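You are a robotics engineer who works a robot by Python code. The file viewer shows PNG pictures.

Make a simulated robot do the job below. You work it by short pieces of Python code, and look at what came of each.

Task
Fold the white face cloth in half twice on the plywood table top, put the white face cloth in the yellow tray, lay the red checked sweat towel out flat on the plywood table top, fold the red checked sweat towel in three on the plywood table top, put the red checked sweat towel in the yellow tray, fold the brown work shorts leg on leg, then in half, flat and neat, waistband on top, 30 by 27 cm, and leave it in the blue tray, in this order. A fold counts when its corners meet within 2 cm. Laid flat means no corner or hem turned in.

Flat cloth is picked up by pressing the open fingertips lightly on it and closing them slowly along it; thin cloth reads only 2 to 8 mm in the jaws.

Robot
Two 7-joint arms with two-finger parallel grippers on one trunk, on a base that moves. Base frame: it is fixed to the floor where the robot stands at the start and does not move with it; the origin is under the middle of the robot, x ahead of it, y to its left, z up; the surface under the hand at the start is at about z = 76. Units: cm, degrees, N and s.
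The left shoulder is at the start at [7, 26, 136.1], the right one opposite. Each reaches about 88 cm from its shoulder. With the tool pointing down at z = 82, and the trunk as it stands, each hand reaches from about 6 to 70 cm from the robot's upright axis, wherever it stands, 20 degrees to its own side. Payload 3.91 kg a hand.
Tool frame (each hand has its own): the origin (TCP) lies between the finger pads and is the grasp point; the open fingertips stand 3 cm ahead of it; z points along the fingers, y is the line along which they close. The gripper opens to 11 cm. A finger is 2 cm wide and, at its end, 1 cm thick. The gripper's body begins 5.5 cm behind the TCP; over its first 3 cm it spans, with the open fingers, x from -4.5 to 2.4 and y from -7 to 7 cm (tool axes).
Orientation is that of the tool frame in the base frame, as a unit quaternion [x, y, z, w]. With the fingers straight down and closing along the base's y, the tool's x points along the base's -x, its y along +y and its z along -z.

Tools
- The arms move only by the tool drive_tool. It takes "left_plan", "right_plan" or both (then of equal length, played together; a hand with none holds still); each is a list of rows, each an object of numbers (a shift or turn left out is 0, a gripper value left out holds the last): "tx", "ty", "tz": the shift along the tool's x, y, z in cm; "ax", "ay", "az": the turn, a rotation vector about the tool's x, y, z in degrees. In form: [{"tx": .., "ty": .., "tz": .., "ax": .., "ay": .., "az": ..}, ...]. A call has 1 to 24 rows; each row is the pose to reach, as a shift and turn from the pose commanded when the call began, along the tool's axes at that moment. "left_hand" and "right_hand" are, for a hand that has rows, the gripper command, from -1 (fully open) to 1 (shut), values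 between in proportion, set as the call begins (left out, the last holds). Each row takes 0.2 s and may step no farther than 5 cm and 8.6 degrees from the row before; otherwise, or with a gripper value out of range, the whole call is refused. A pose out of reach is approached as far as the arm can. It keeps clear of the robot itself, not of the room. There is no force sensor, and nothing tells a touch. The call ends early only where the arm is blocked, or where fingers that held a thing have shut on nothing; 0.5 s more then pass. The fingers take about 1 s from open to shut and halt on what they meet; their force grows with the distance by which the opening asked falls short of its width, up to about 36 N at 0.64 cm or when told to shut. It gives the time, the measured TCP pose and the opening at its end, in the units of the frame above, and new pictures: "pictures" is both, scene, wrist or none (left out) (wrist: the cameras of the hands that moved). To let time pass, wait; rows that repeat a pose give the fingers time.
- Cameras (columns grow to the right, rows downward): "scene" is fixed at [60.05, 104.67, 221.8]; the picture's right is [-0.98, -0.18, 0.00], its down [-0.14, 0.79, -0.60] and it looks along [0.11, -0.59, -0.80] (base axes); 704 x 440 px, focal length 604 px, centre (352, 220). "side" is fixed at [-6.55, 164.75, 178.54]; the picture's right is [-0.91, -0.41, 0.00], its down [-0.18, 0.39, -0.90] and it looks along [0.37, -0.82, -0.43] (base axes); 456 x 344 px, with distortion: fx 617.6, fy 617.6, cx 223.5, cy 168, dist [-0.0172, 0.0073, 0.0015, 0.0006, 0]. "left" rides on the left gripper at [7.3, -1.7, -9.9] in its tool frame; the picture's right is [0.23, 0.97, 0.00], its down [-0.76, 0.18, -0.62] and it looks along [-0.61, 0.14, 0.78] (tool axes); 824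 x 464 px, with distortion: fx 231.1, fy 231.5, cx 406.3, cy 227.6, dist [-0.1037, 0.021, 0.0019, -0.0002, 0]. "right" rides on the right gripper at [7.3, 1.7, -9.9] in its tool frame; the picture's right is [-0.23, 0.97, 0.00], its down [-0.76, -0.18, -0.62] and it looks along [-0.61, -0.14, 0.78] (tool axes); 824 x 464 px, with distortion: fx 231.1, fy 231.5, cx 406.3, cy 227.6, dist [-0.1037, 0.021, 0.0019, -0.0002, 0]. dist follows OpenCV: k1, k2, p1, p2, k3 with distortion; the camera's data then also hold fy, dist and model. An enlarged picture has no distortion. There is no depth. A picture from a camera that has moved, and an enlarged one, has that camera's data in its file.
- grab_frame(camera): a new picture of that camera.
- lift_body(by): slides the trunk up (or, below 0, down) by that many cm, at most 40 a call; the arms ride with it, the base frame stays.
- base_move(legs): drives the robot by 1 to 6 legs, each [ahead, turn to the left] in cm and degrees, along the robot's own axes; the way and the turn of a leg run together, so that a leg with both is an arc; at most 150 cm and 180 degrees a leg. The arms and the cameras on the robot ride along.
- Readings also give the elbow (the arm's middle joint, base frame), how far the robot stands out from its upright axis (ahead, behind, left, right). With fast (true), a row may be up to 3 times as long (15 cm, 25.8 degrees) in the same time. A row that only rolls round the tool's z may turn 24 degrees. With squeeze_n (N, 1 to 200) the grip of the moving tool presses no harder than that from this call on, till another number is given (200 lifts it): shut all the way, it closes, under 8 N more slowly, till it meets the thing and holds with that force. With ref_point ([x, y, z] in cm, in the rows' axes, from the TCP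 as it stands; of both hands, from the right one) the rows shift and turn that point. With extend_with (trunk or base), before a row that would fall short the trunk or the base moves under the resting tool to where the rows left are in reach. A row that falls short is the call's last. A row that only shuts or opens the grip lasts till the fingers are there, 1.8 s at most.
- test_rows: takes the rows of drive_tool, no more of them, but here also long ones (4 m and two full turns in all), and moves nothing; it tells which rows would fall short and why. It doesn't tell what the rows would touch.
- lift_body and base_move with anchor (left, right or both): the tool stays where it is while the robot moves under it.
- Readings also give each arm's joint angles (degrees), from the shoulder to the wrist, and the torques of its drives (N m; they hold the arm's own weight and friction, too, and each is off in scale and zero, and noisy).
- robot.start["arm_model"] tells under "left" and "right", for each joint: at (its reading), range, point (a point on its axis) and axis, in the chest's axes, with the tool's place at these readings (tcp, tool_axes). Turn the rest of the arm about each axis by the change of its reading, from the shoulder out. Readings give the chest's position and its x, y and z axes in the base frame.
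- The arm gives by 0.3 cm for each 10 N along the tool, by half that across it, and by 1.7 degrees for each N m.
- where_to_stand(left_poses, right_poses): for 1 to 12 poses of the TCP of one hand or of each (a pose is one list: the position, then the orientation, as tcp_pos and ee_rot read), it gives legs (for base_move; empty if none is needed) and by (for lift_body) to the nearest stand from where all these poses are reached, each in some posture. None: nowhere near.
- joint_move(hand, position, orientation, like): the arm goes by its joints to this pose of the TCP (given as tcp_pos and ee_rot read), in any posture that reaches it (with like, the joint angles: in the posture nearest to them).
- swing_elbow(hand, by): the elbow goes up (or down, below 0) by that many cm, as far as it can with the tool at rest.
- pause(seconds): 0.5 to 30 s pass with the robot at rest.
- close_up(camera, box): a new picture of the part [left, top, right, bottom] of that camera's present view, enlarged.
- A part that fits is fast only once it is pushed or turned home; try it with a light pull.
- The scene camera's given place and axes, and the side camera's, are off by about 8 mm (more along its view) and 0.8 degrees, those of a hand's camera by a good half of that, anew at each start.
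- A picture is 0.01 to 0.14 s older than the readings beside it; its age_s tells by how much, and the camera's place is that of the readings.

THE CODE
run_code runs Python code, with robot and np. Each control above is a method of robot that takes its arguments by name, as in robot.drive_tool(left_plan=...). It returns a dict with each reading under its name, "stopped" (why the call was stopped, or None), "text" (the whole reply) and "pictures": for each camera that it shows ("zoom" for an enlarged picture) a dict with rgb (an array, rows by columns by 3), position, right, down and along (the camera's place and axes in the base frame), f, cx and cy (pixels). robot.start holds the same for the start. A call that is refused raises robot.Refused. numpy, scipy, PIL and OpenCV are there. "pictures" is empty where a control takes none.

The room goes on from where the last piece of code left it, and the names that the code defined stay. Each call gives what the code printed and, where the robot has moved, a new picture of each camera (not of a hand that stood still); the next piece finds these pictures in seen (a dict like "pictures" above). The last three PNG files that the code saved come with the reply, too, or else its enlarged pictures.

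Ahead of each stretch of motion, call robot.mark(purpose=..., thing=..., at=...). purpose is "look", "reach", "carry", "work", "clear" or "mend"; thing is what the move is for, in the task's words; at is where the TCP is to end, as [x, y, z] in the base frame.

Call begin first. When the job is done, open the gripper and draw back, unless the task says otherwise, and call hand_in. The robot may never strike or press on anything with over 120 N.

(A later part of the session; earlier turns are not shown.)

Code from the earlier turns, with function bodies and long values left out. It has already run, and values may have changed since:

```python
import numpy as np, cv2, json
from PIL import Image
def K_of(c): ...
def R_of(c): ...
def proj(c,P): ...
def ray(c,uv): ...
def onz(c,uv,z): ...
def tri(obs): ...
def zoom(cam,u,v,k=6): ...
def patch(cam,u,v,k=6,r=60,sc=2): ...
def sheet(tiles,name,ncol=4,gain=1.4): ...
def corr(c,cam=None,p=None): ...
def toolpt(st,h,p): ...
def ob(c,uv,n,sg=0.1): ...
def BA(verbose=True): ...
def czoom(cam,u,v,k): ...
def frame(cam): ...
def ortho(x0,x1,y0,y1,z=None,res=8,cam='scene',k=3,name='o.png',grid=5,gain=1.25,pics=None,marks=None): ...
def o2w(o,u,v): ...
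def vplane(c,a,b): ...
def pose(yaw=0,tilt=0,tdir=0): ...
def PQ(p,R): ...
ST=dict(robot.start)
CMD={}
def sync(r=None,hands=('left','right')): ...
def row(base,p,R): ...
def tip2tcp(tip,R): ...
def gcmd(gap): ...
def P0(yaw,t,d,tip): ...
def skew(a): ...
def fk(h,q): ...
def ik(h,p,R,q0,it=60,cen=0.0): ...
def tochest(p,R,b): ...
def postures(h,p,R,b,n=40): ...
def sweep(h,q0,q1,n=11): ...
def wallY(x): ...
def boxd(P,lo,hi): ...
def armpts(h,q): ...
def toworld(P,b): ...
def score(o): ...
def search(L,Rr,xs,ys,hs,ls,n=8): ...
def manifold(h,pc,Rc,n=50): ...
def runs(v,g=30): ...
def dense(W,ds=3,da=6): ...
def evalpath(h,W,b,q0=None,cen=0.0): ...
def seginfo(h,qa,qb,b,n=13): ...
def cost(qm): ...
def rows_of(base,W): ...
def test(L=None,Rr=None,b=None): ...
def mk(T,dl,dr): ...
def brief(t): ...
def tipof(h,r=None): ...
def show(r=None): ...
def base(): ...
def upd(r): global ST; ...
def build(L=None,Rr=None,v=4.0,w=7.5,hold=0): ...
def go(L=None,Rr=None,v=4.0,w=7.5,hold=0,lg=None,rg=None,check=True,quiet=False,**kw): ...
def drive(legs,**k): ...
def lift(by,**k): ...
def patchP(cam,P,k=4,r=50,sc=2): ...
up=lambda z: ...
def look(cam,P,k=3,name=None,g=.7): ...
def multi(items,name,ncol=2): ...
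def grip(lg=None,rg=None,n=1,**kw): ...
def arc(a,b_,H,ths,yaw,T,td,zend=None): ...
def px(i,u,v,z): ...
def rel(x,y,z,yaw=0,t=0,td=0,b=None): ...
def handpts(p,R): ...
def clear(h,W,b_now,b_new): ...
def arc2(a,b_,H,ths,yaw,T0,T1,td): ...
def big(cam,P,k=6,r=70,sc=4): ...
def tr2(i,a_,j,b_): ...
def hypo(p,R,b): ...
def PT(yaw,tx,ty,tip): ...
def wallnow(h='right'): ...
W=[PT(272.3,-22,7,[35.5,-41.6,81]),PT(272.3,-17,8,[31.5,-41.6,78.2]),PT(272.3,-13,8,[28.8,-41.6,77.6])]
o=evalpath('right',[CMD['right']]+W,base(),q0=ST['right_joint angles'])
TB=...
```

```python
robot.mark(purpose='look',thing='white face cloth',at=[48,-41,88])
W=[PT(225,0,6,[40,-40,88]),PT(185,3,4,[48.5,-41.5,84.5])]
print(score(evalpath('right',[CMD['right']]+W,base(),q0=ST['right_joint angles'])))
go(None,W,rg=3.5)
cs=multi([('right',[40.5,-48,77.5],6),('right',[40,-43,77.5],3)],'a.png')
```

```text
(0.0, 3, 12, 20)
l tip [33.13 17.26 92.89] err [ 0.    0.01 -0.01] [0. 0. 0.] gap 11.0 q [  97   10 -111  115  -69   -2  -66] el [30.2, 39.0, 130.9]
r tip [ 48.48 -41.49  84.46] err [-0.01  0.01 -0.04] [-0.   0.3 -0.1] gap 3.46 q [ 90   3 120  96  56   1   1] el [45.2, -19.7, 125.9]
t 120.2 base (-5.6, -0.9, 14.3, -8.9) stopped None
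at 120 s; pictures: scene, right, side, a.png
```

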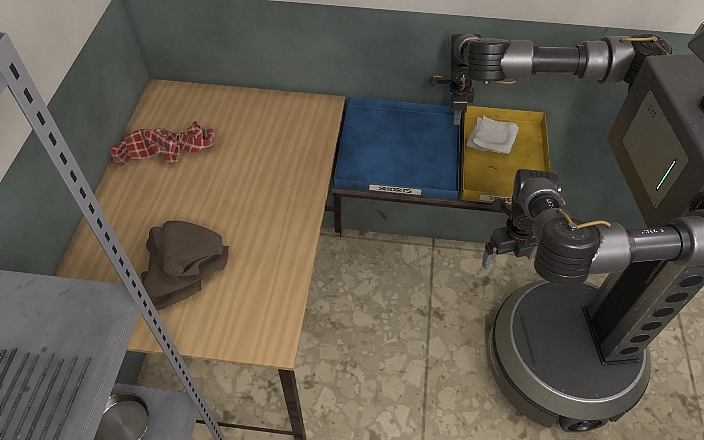

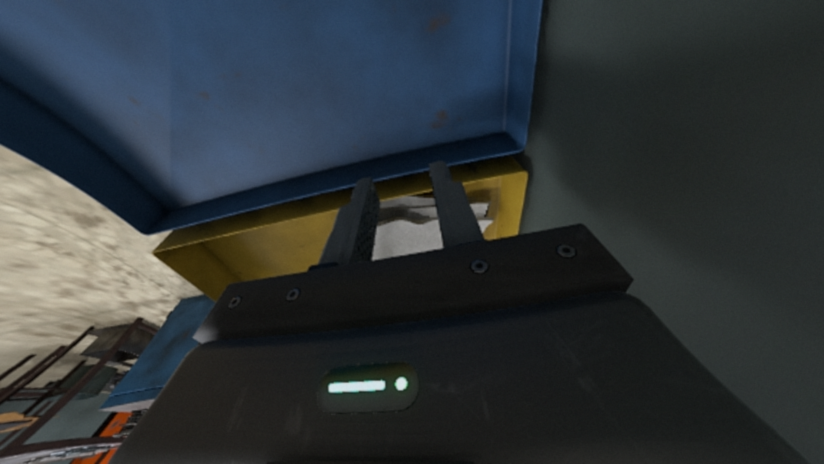

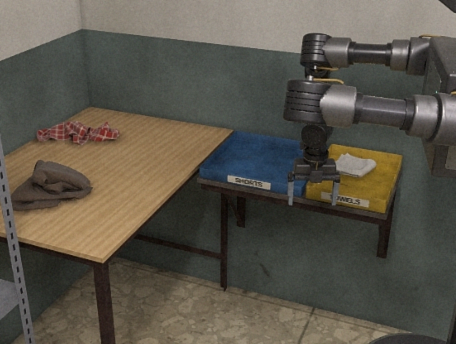

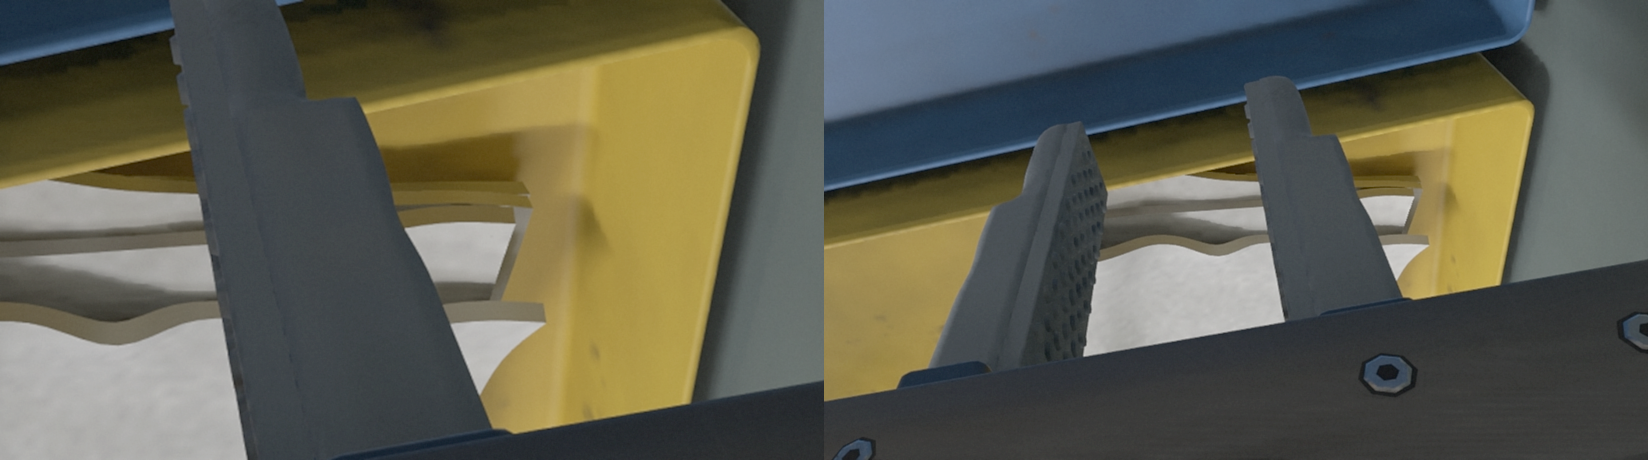

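```python
cA=cs[0]
W=[PT(185,18,8,[49.5,-45,82.5])]
print(score(evalpath('right',[CMD['right']]+W,base(),q0=ST['right_joint angles'])),W[0][0]+W[0][1].apply([7.3,1.7,-9.9]))
for W in ([PT(180,20,8,[50,-42.5,82.5])],[PT(180,22,8,[49.5,-42.5,82.3])]):
    print(score(evalpath('right',[CMD['right']]+W,base(),q0=ST['right_joint angles'])),W[0][0]+W[0][1].apply([7.3,1.7,-9.9]))
go(None,[PT(180,20,6,[49.5,-42.5,82.6])],v=2)
cs=multi([('right',[40,-47,77],6),('right',[40,-43,77.5],3)],'a.png')
print(cs[0]['position'])
```

```text
(0.0, 25, 9, 21) [ 60.55 -44.44  92.5 ]
(0.0, 23, 12, 21) [ 61.3  -42.6   92.24]
(0.0, 22, 12, 21) [ 61.13 -42.63  91.64]
l tip [33.12 17.27 92.89] err [-0.01  0.02 -0.01] [0. 0. 0.] gap 11.0 q [  97   10 -111  115  -69   -2  -66] el [30.2, 39.0, 130.9]
r tip [ 49.48 -42.53  82.62] err [-0.   -0.03  0.02] [-0.   0.3 -0.1] gap 3.46 q [ 86  10 124  71  58  28  21] el [45.3, -24.2, 123.2]
t 121.4 base (-5.7, -0.9, 14.3, -8.9) stopped None
[ 60.37 -43.12  92.47]
at 121 s; pictures: scene, right, side, a.png
```

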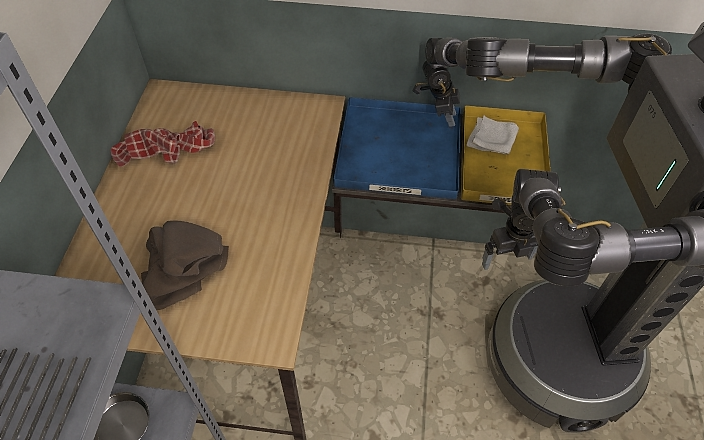

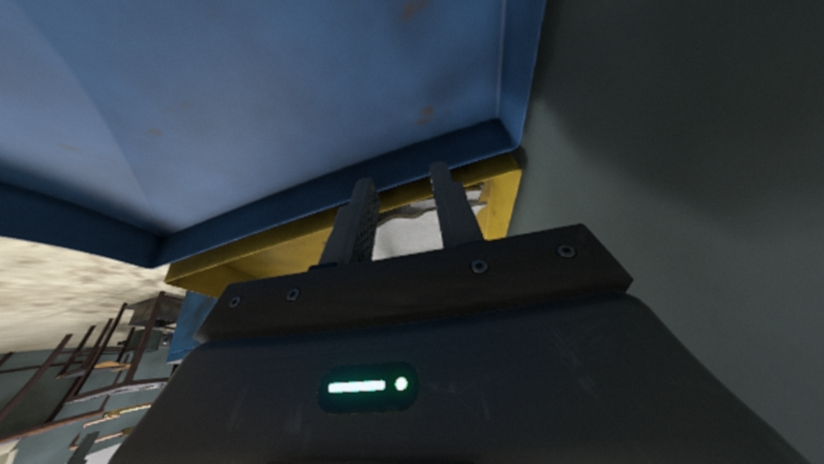

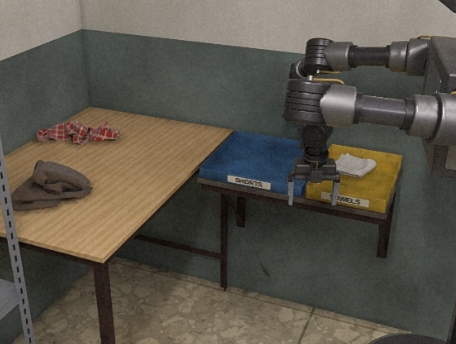

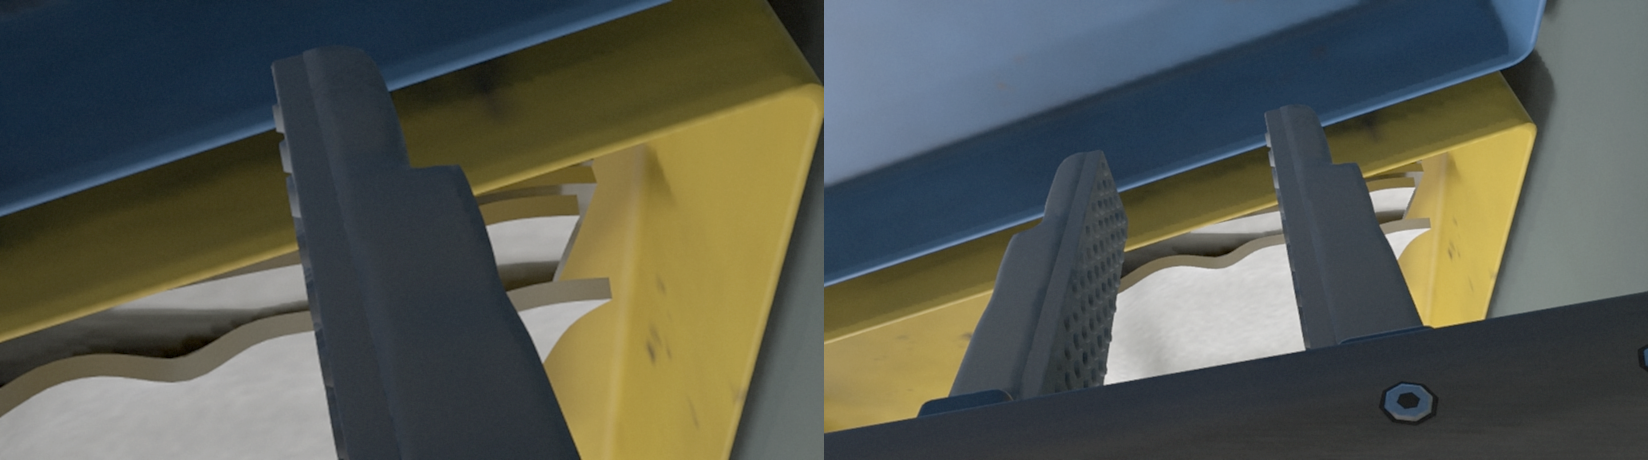

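```python
cB=cs[0]
def crop(c,u,v,r=60,sc=6,g=.6):
    im=c['rgb'][max(0,v-r):v+r,max(0,u-r):u+r]; return cv2.resize(np.clip(255*(im/255.)**g,0,255).astype(np.uint8),None,fx=sc,fy=sc,interpolation=cv2.INTER_CUBIC)
Image.fromarray(np.hstack([crop(cA,510,210),crop(cB,570,190)])).save('a.png')
print('top',tri([(cA,(545,322)),(cB,(610,299))]),'\n2nd',tri([(cA,(516,222)),(cB,(578,215))]),'\n3rd',tri([(cA,(529,193)),(cB,(595,183))]))
for zz in(76.6,77,77.4): print(zz,onz(cB,(594,162),zz),onz(cA,(529,193),zz))
```

```text
top (array([ 39.12, -50.32,  79.02]), [np.float64(0.007182695317295997), np.float64(0.007182695317295622)]) 
2nd (array([ 41.1 , -49.79,  78.42]), [np.float64(0.016770636271187942), np.float64(0.01677063627117083)]) 
3rd (array([ 41.43, -50.15,  78.09]), [np.float64(0.018881663272051236), np.float64(0.018881663272083554)])
76.6 [ 40.1  -50.82  76.6 ] [ 40.28 -50.79  76.6 ]
77 [ 40.61 -50.63  77.  ] [ 40.59 -50.61  77.  ]
77.4 [ 41.12 -50.44  77.4 ] [ 40.9  -50.43  77.4 ]
at 121 s; pictures: a.png
```

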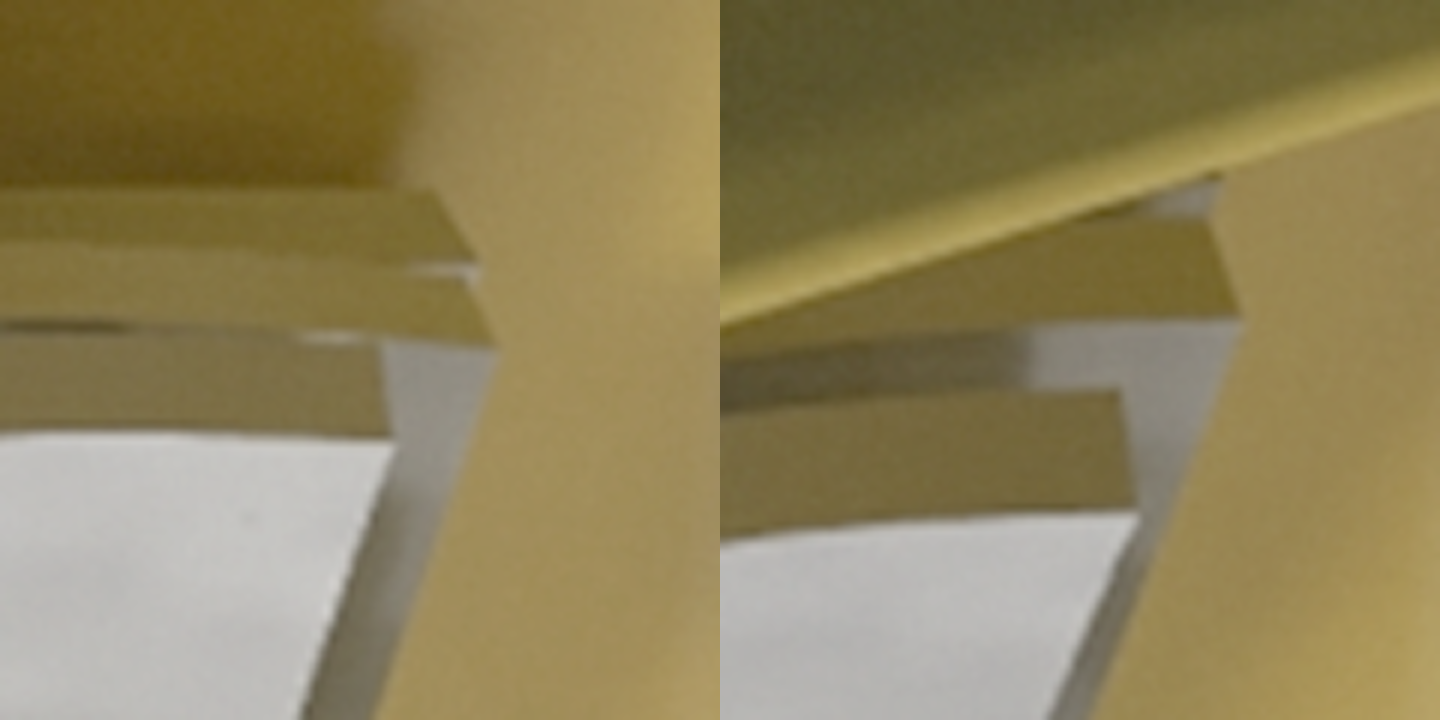

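```python
Image.fromarray(np.hstack([crop(cA,520,280),crop(cB,580,260)])).save('a.png')
C={}
for n,a_,b_ in[('top_up',(545,322),(610,299)),('top_lo',(543,303.5),(609,279)),('2_up',(515.7,223),(579.5,215)),('2_lo',(513.3,207.5),(576.5,195)),('3_up',(532.7,207.7),(596.8,183.3)),('3_lo',(527.5,196.5),(591.5,166.5)),('4_up',(530,193.8),(593.7,160.3))]:
    C[n]=tri([(cA,a_),(cB,b_)])[0]; print(n,C[n])
print(np.linalg.norm(((C['top_up']+C['top_lo'])/2-(C['2_up']+C['2_lo'])/2)[:2]))
```

```text
top_up [ 39.12 -50.32  79.02]
top_lo [ 39.28 -50.4   78.69]
2_up [ 41.05 -49.82  78.39]
2_lo [ 41.07 -49.92  77.97]
3_up [ 40.61 -50.5   77.49]
3_lo [ 40.53 -50.58  77.02]
4_up [ 40.42 -50.71  76.81]
1.9274598230817581
at 121 s; pictures: a.png
```

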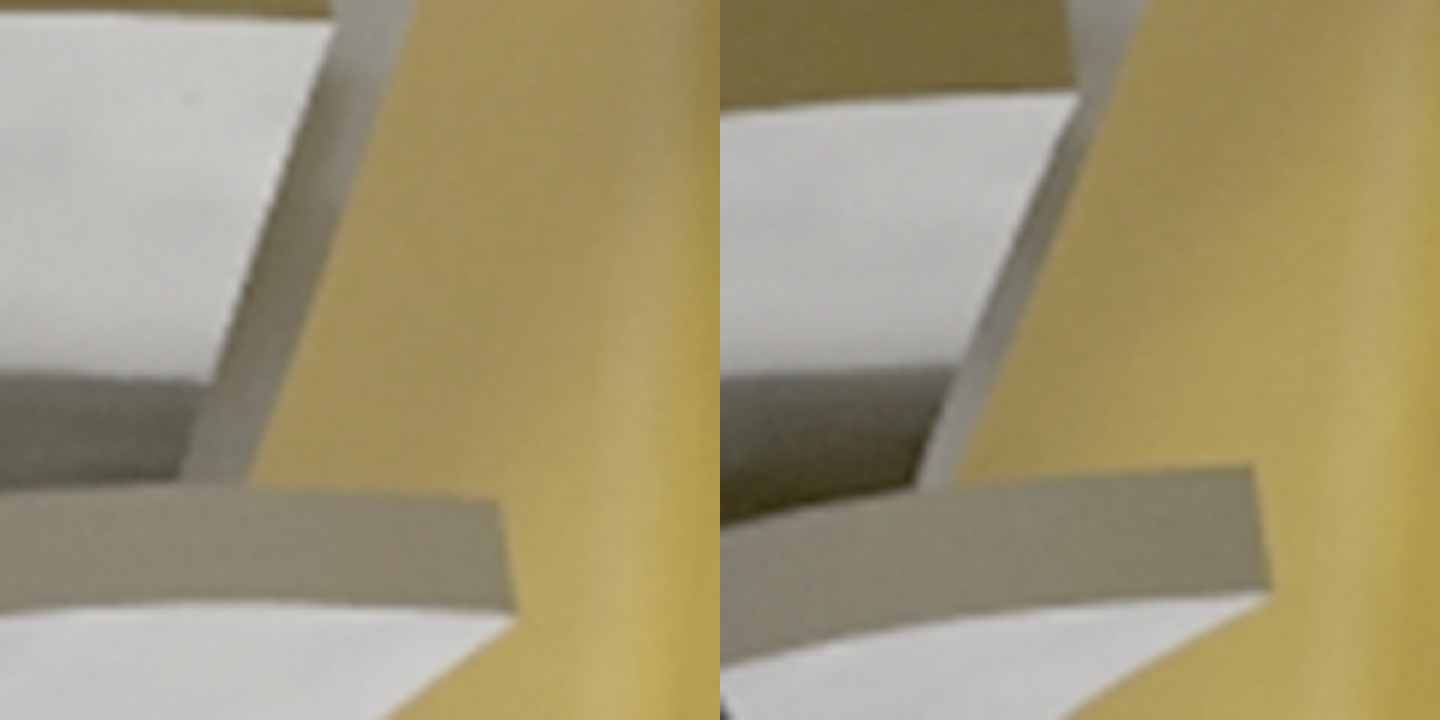

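```python
def mosaic(cam,P,w=220,h=130,k=6,sc=1.0,name='a.png',g=.7):
    """sharp enlarged view of a w x h px region about P, as one pinhole camera"""
    b=frame(cam); u,v=proj(b,P)[0]; H0,W0=b['rgb'].shape[:2]
    c0=czoom(cam,u,v,k); d=R_of(c0)@(np.array(P,float)-c0['position']); f=b['f']*k*sc
    W,H=int(w*k*sc),int(h*k*sc)
    c={kk:vv for kk,vv in c0.items() if kk not in('rgb','fy')}
    c.update(f=f,cx=W/2-f*d[0]/d[2],cy=H/2-f*d[1]/d[2])
    out=np.zeros((H,W,3),np.uint8); tw,th=W0/k*.85,H0/k*.85
    nu=int(np.ceil(w/tw)); nv=int(np.ceil(h/th))
    for i in range(nu):
        for j in range(nv):
            t=czoom(cam,u-w/2+(i+.5)*w/nu,v-h/2+(j+.5)*h/nv,k)
            Hm=K_of(c)@R_of(c)@R_of(t).T@np.linalg.inv(K_of(t))
            im=cv2.warpPerspective(t['rgb'],Hm,(W,H),flags=cv2.INTER_CUBIC); m=cv2.erode(cv2.warpPerspective(np.ones(t['rgb'].shape[:2],np.uint8),Hm,(W,H)),np.ones((5,5)))>0
            out[m]=im[m]
    c['rgb']=out; c['off']=(0,0)
    if name: Image.fromarray(np.clip(255*(out/255.)**g,0,255).astype(np.uint8)).save(name)
    return c
mA=mosaic('scene',[140,-17,83],120,70,sc=2,name='a.png'); mB=mosaic('side',[140,-17,83],100,50,sc=2.4,name='b.png')
```

```text
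at 121 s; pictures: a.png, b.png
```

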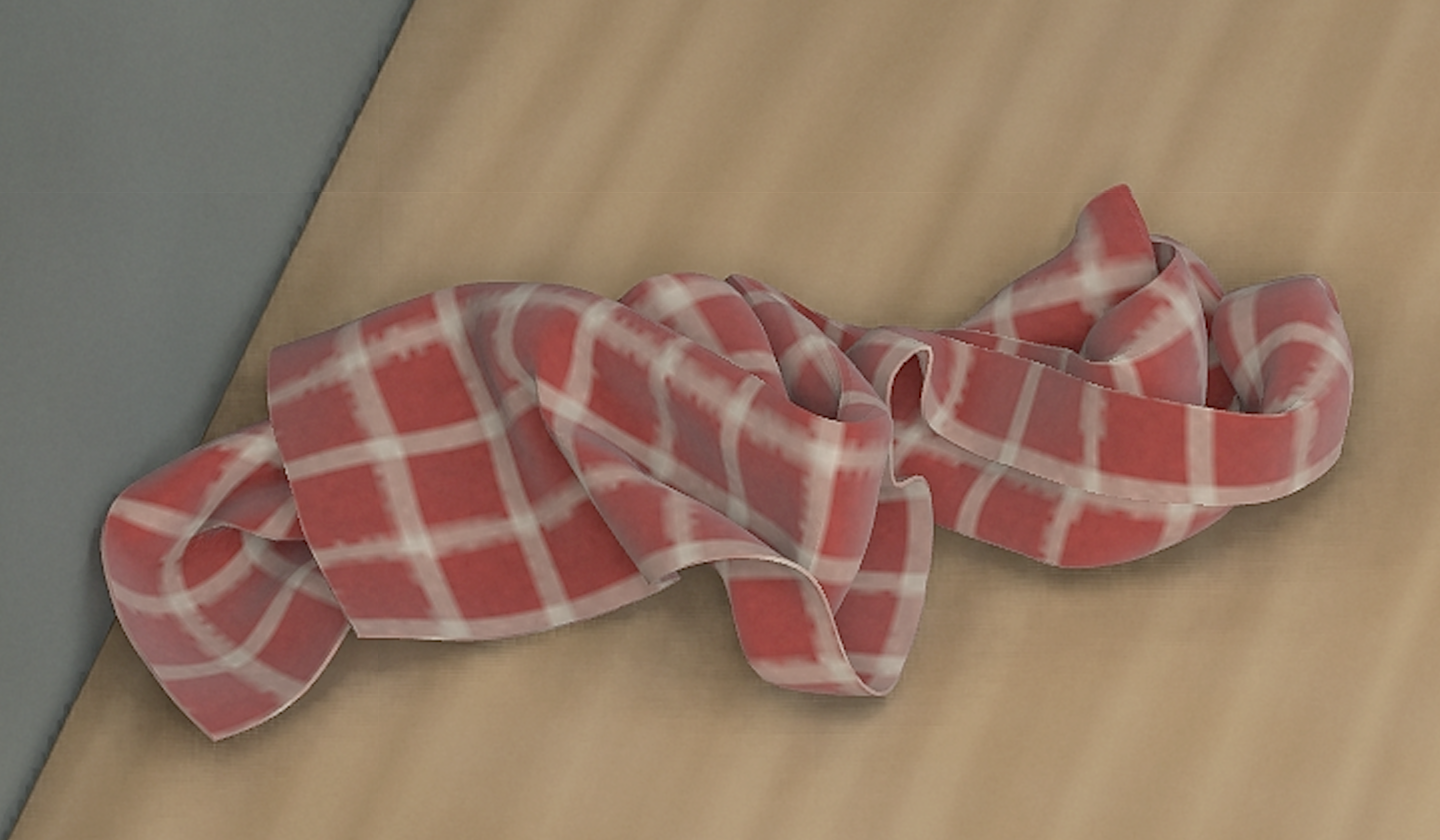

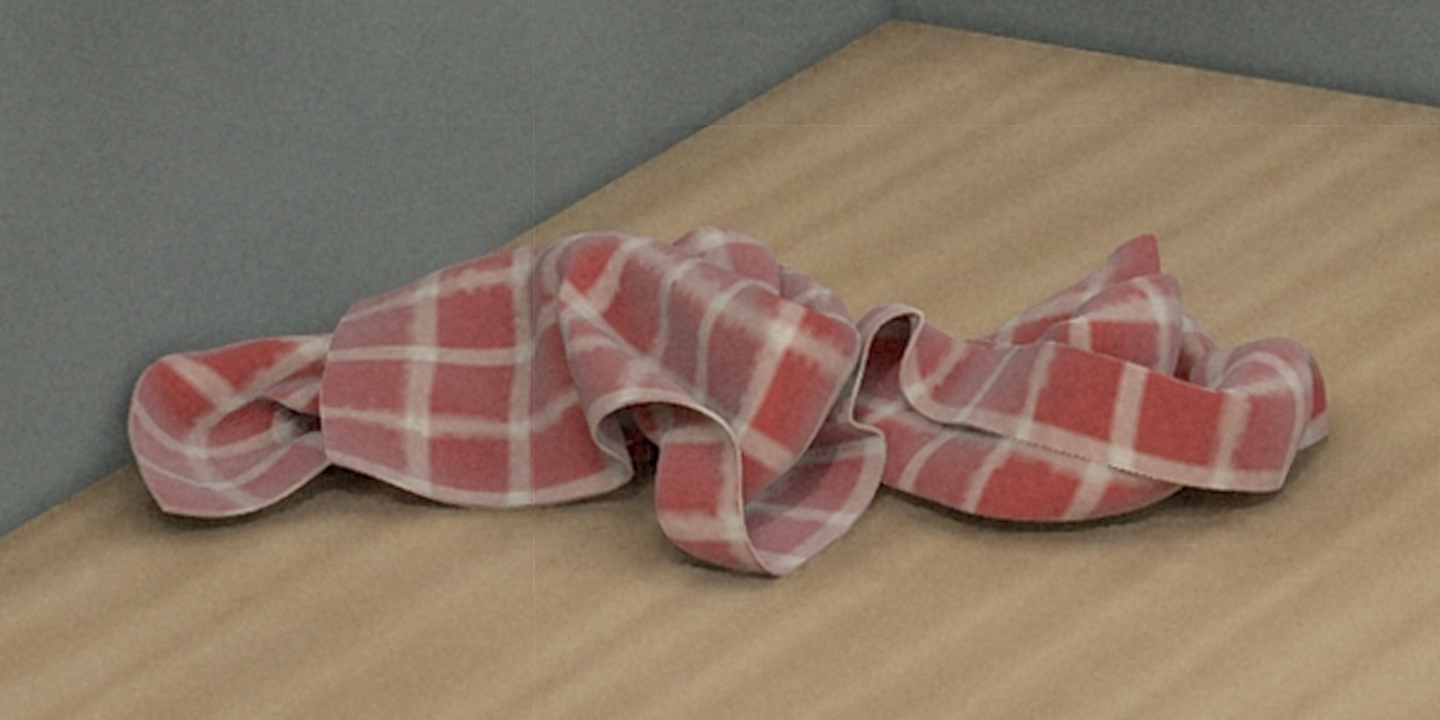

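```python
cs=[mA,mB]
for n,a_,b_ in[('A',(357,637),(326,462)),('B',(217,741),(166,512)),('tip',(1127,185),(1155,236)),('l1',(450,628),(420,495)),('l2',(560,615),(520,497)),('x1',(392,452),(424,354)),('x2',(497,425),(521,358)),('x3',(415,545),(420,422)),('end',(1340,452),(1283,490)),('top',(500,284),(600,234))]: print(n,tr2(0,a_,1,b_))
bt=(70,6,0,-9)
Lp=[rel(34,22,104,120)]; Rp=[hypo(*P0(95,0,0,[127,-29,99]),bt)]
Wl=[(CMD['left'][0]+up(3),CMD['left'][1])]+Lp; Wr=[PT(165,10,4,[51,-39,90])]+Rp
print(brief(test(Wl,Wr)),score(evalpath('right',[CMD['right']]+Wr,base(),q0=ST['right_joint angles'])))
```

```text
A (array([147.35,  -9.1 ,  81.67]), 0.01)
B (array([149.86,  -5.46,  81.16]), 0.02)
tip (array([131.02, -25.14,  85.26]), 0.0)
l1 (array([145.99, -11.08,  80.16]), 0.01)
l2 (array([143.23, -11.91,  80.28]), 0.01)
x1 (array([148.41, -14.81,  82.51]), 0.03)
x2 (array([146.3 , -16.44,  82.17]), 0.11)
x3 (array([147.14, -12.68,  81.48]), 0.08)
end (array([124.74, -21.23,  80.24]), 0.09)
top (array([146.34, -19.67,  84.56]), 0.37)
l:row 2 (row 2: joint 3, 4 at its end ; short by 1.3 cm and 2.0  (0.0, 9, 11, 17)
at 121 s; pictures: scene, side
```

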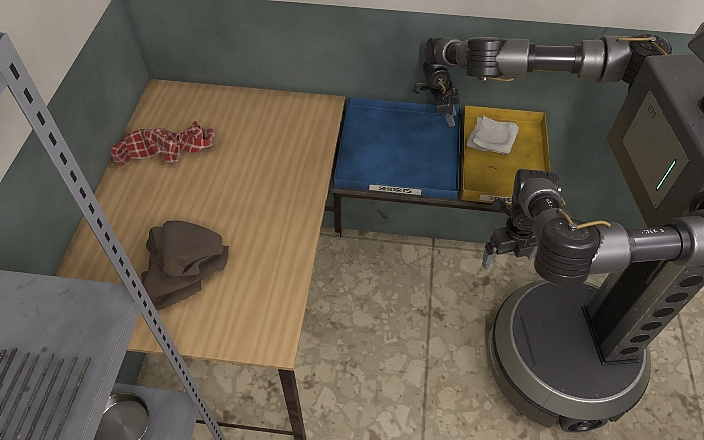

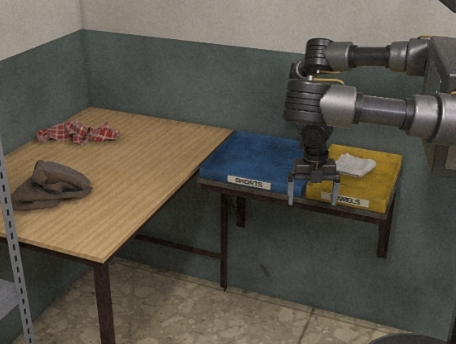

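```python
bt=(69.6,8.5,0,-9)
Wl=[(CMD['left'][0]+up(3),CMD['left'][1]),rel(38,20,101,110)]; Wr=[PT(165,10,4,[51,-39,90]),hypo(*P0(100,0,0,[127,-27,94]),bt)]
robot.mark(purpose='reach',thing='red checked sweat towel',at=[127,-27,97])
go(Wl,Wr,lg=4,quiet=True)
drive([[76,-14.3]])
cs=multi([('right',[129,-24,83],3),('right',[145,-15,82],3)],'a.png')
```

```text
l tip [100.57  29.56 101.03] err [0. 0. 0.] [0. 0. 0.] gap 4.14 q [ 112   30 -112  138  -69    5  -55] el [101.4, 51.7, 138.7]
r tip [121.36 -25.56  94.09] err [0. 0. 0.] [0. 0. 0.] gap 3.46 q [107 -12 133  88  51  18  94] el [107.0, -10.7, 136.3]
t 133.0 base (63.2, 8.6, 1.4, -9.0) stopped stopped in leg 1: the robot was blocked (the scanner: something stands in an arm's way); the commanded pose is now the measured one
at 133 s; pictures: scene, right, left, side, a.png
```

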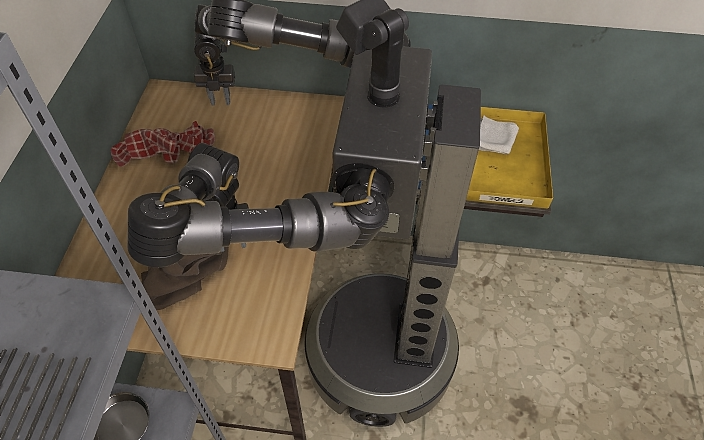

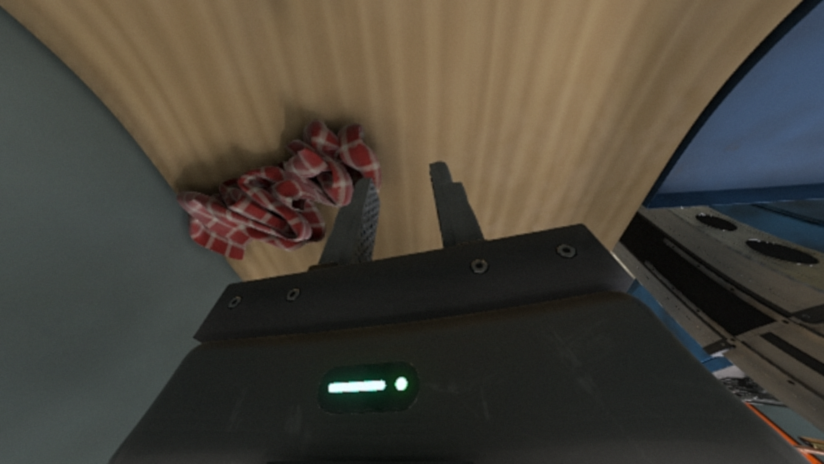

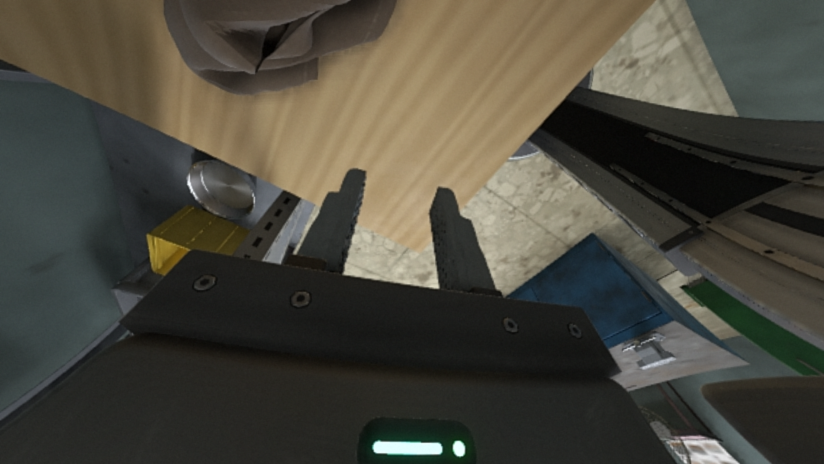

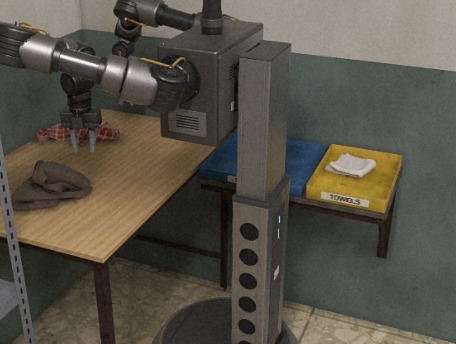

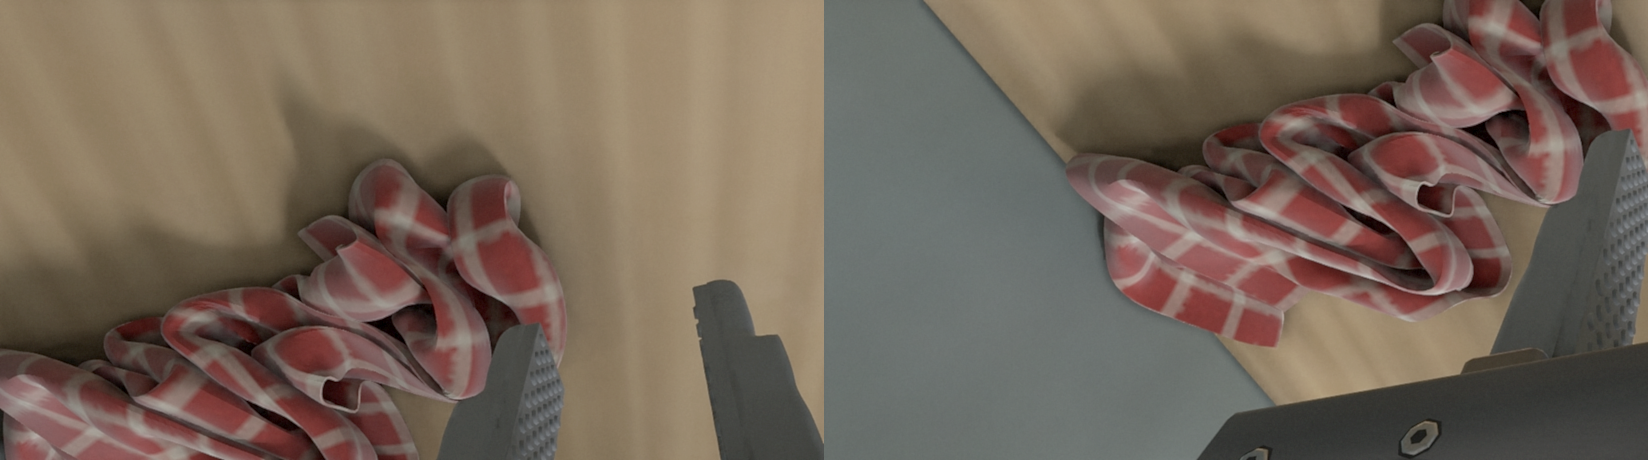

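```python
lf=frame('left'); sc=frame('scene'); sd=frame('side')
n1,p1=vplane(sc,(9,50),(218,428)); n3,p3=vplane(lf,(289,200),(256,248)); n2,p2=vplane(sd,(3,170),(27,330))
for zz in(60,80,100): print(np.linalg.solve([n1,n3,[0,0,1]],[n1@p1,n3@p3,zz]),np.linalg.solve([n2,n3,[0,0,1]],[n2@p2,n3@p3,zz]))
c=look('left',[108,58,80],2.5,'b.png')
mC=mosaic('right',[129.5,-24.5,83.5],110,90,k=6,sc=1.8,name='a.png')
```

```text
[109.57  53.12  60.  ] [109.79  54.58  60.  ]
[109.33  53.49  80.  ] [109.47  54.4   80.  ]
[109.1   53.85 100.  ] [109.16  54.22 100.  ]
at 133 s; pictures: b.png, a.png
```

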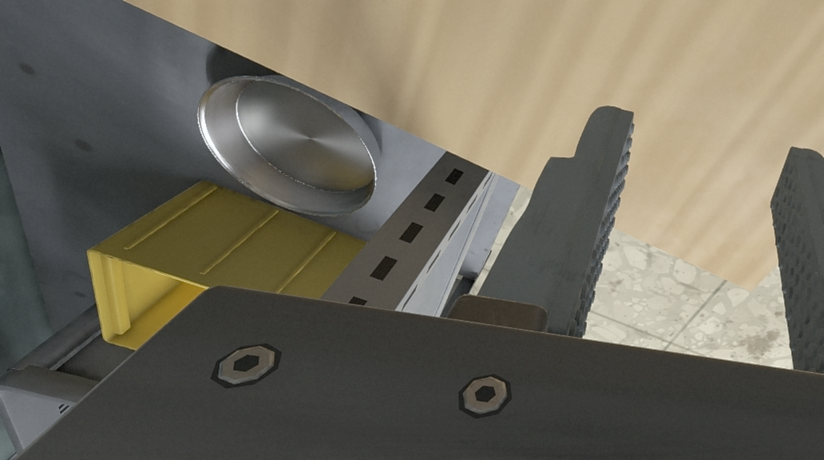

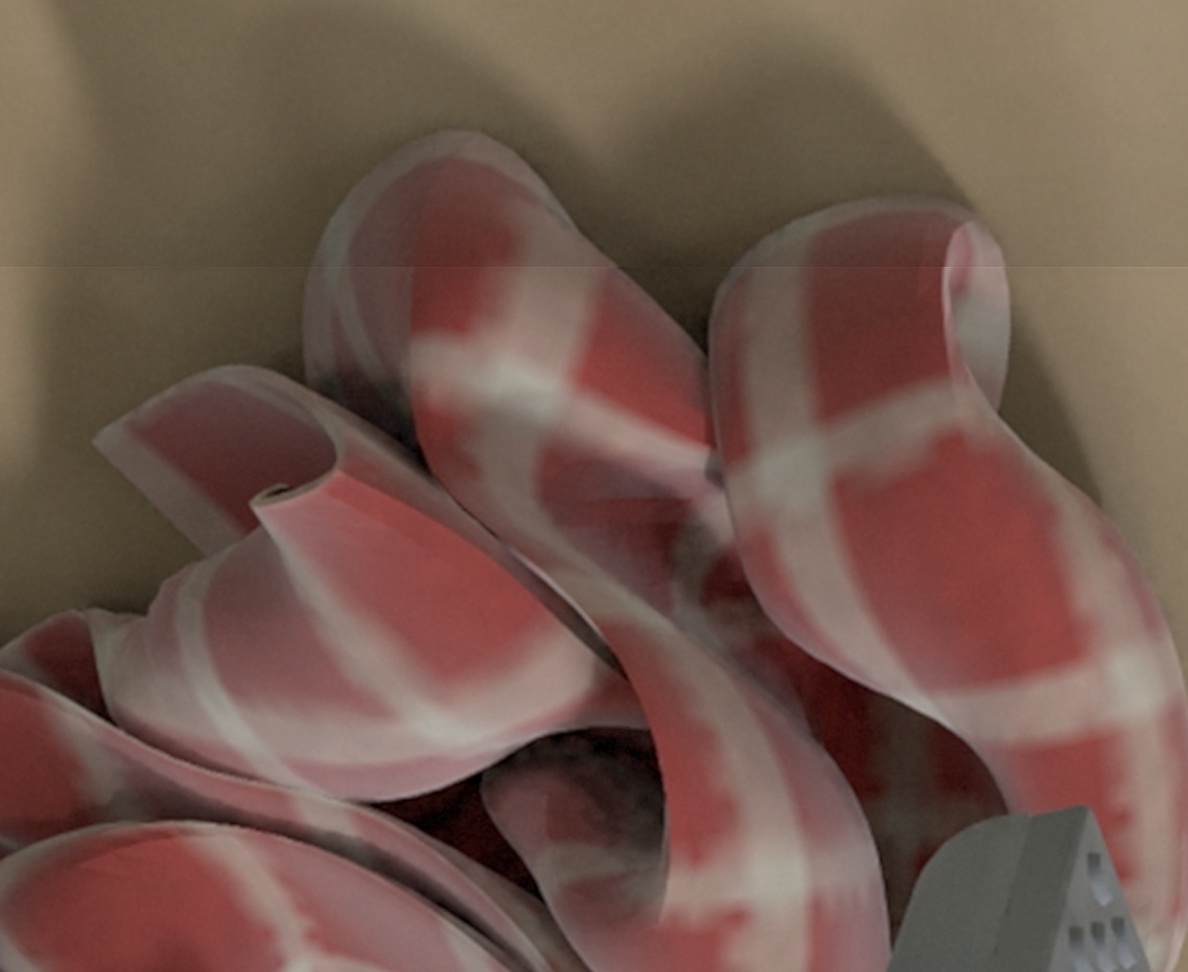

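```python
def epi(cA_,uv,cB_,zs):
    return [(zz,proj(cB_,onz(cA_,uv,zz))[0].round(0).tolist()) for zz in zs]
for uv in[(93,443),(235,367),(340,470),(255,505),(205,555)]:
    print(uv,'scene',epi(mC,uv,mA,[83,84,85,86]),'\n     side',epi(mC,uv,mB,[83,84,85,86]))
im=np.hstack([cv2.resize(np.clip(255*(m['rgb'][v:v+240,u:u+280]/255.)**.7,0,255).astype(np.uint8),None,fx=2.5,fy=2.5,interpolation=cv2.INTER_CUBIC) for m,u,v in[(mA,1000,150),(mB,1000,200)]])
Image.fromarray(im).save('a.png')
```

```text
(93, 443) scene [(83, [1023.0, 237.0]), (84, [1038.0, 204.0]), (85, [1054.0, 172.0]), (86, [1070.0, 139.0])] 
     side [(83, [1057.0, 295.0]), (84, [1077.0, 261.0]), (85, [1098.0, 227.0]), (86, [1118.0, 193.0])]
(235, 367) scene [(83, [1087.0, 227.0]), (84, [1100.0, 195.0]), (85, [1114.0, 163.0]), (86, [1127.0, 130.0])] 
     side [(83, [1118.0, 296.0]), (84, [1136.0, 262.0]), (85, [1154.0, 228.0]), (86, [1171.0, 194.0])]
(340, 470) scene [(83, [1099.0, 256.0]), (84, [1112.0, 223.0]), (85, [1125.0, 189.0]), (86, [1138.0, 155.0])] 
     side [(83, [1118.0, 312.0]), (84, [1136.0, 278.0]), (85, [1154.0, 243.0]), (86, [1172.0, 208.0])]
(255, 505) scene [(83, [1063.0, 260.0]), (84, [1077.0, 226.0]), (85, [1091.0, 193.0]), (86, [1106.0, 159.0])] 
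     side [(83, [1084.0, 311.0]), (84, [1103.0, 276.0]), (85, [1122.0, 241.0]), (86, [1142.0, 207.0])]
(205, 555) scene [(83, [1034.0, 269.0]), (84, [1049.0, 235.0]), (85, [1065.0, 201.0]), (86, [1080.0, 167.0])] 
     side [(83, [1055.0, 313.0]), (84, [1075.0, 278.0]), (85, [1095.0, 243.0]), (86, [1116.0, 208.0])]
at 133 s; pictures: a.png
```

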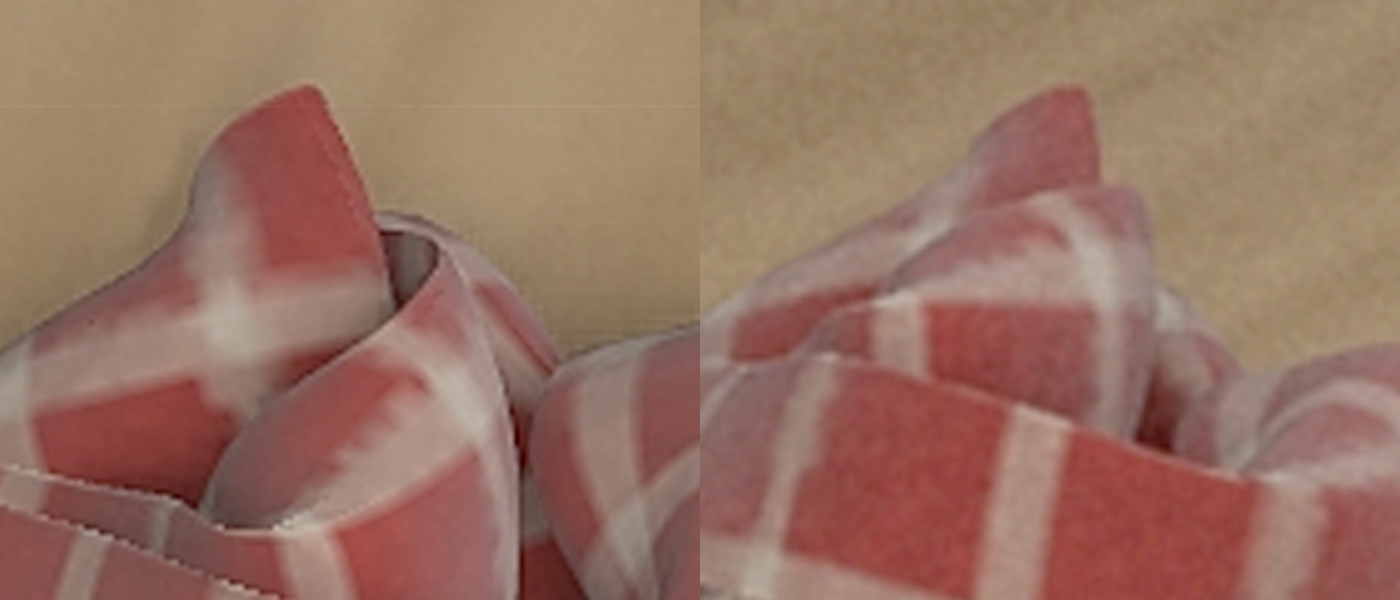

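```python
def rackd(h='left',q=None,b=None):
    pts,p,R=armpts(h,ST[h+'_joint angles'] if q is None else q); w=toworld(pts,b or base())
    return round(float(np.linalg.norm(np.maximum(0,np.array([107.5,52.5])-w[:,:2]),axis=1).min()),1)
W=[rel(34,12,101,110),rel(35,2,101,110)]
o=evalpath('left',[CMD['left']]+W,base(),q0=ST['left_joint angles']); print([rackd(q=x['q']) for x in o],brief(test(W)))
W=[rel(38,10,101,110),rel(40,1,101,110)]
o=evalpath('left',[CMD['left']]+W,base(),q0=ST['left_joint angles']); print([rackd(q=x['q']) for x in o],brief(test(W)),o[-1]['el'])
```

```text
[6.1, 6.1, 8.1, 11.1, 13.5, 15.8, 18.1, 20.4] every row is in reach
[6.1, 5.9, 7.2, 9.2, 11.6, 13.6, 15.7, 17.7, 19.8] every row is in reach [105.65  32.78 138.66]
at 133 s; pictures: scene, side
```

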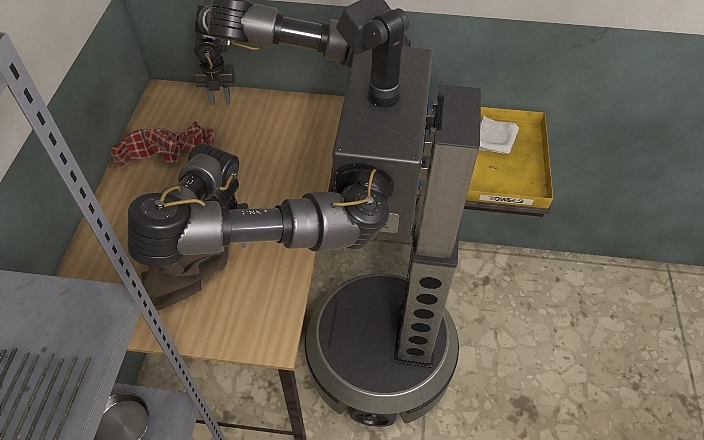

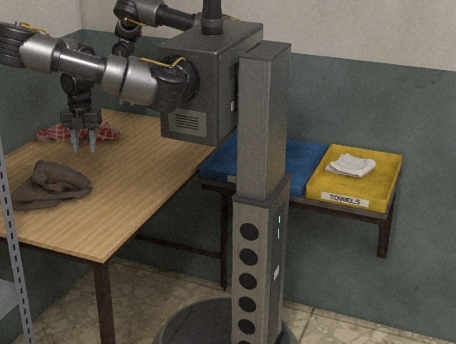

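```python
best=None
for p1_ in[(35,16,104),(36,15,105),(37,15,106),(34,15,101),(36,14,103)]:
    W=[rel(*p1_,110),rel(38,2,101,110)]
    D=dense([CMD['left']]+W,ds=1); o=evalpath('left',D,base(),q0=ST['left_joint angles']); ds=[rackd(q=x['q']) for x in o]
    t=brief(test(W)); print(p1_,ds[:8],t)
    if 'every' in t and (best is None or ds[2]>best[0]): best=(ds[2],W)
robot.mark(purpose='mend',thing='left elbow clear of the rack',at=[101,11,104])
go(best[1],None,v=[1.5,4],quiet=True); print(rackd(),ST['left_elbow'])
robot.mark(purpose='reach',thing='red checked sweat towel',at=[133,-27,88])
drive([[11,-1.4]])
mD=mosaic('right',[132,-25.5,82.5],110,90,k=6,sc=1.8,name='a.png')
```

```text
(35, 16, 104) [6.1, 6.0, 6.1, 6.3, 6.6, 7.0, 7.5, 8.0] every row is in reach
(36, 15, 105) [6.1, 6.0, 6.1, 6.3, 6.6, 7.0, 7.5, 8.0] every row is in reach
(37, 15, 106) [6.1, 6.1, 6.2, 6.3, 6.6, 6.8, 7.2, 7.6] every row is in reach
(34, 15, 101) [6.1, 5.8, 5.8, 5.9, 6.3, 6.8, 7.5, 8.3] every row is in reach
(36, 14, 103) [6.1, 5.9, 5.9, 6.2, 6.6, 7.1, 7.7, 8.5] every row is in reach
19.4 [105.5, 33.2, 139.0]
l tip [111.82  10.71 101.04] err [0. 0. 0.] [0. 0. 0.] gap 4.14 q [ 110    1 -106  120  -67   10  -42] el [116.9, 32.4, 139.0]
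r tip [131.13 -26.84  94.15] err [0. 0. 0.] [0. 0. 0.] gap 3.46 q [107 -12 133  88  51  18  94] el [117.2, -11.6, 136.3]
t 137.2 base (73.7, 8.7, -0.0, -9.0) stopped None
at 137 s; pictures: scene, right, left, side, a.png
```

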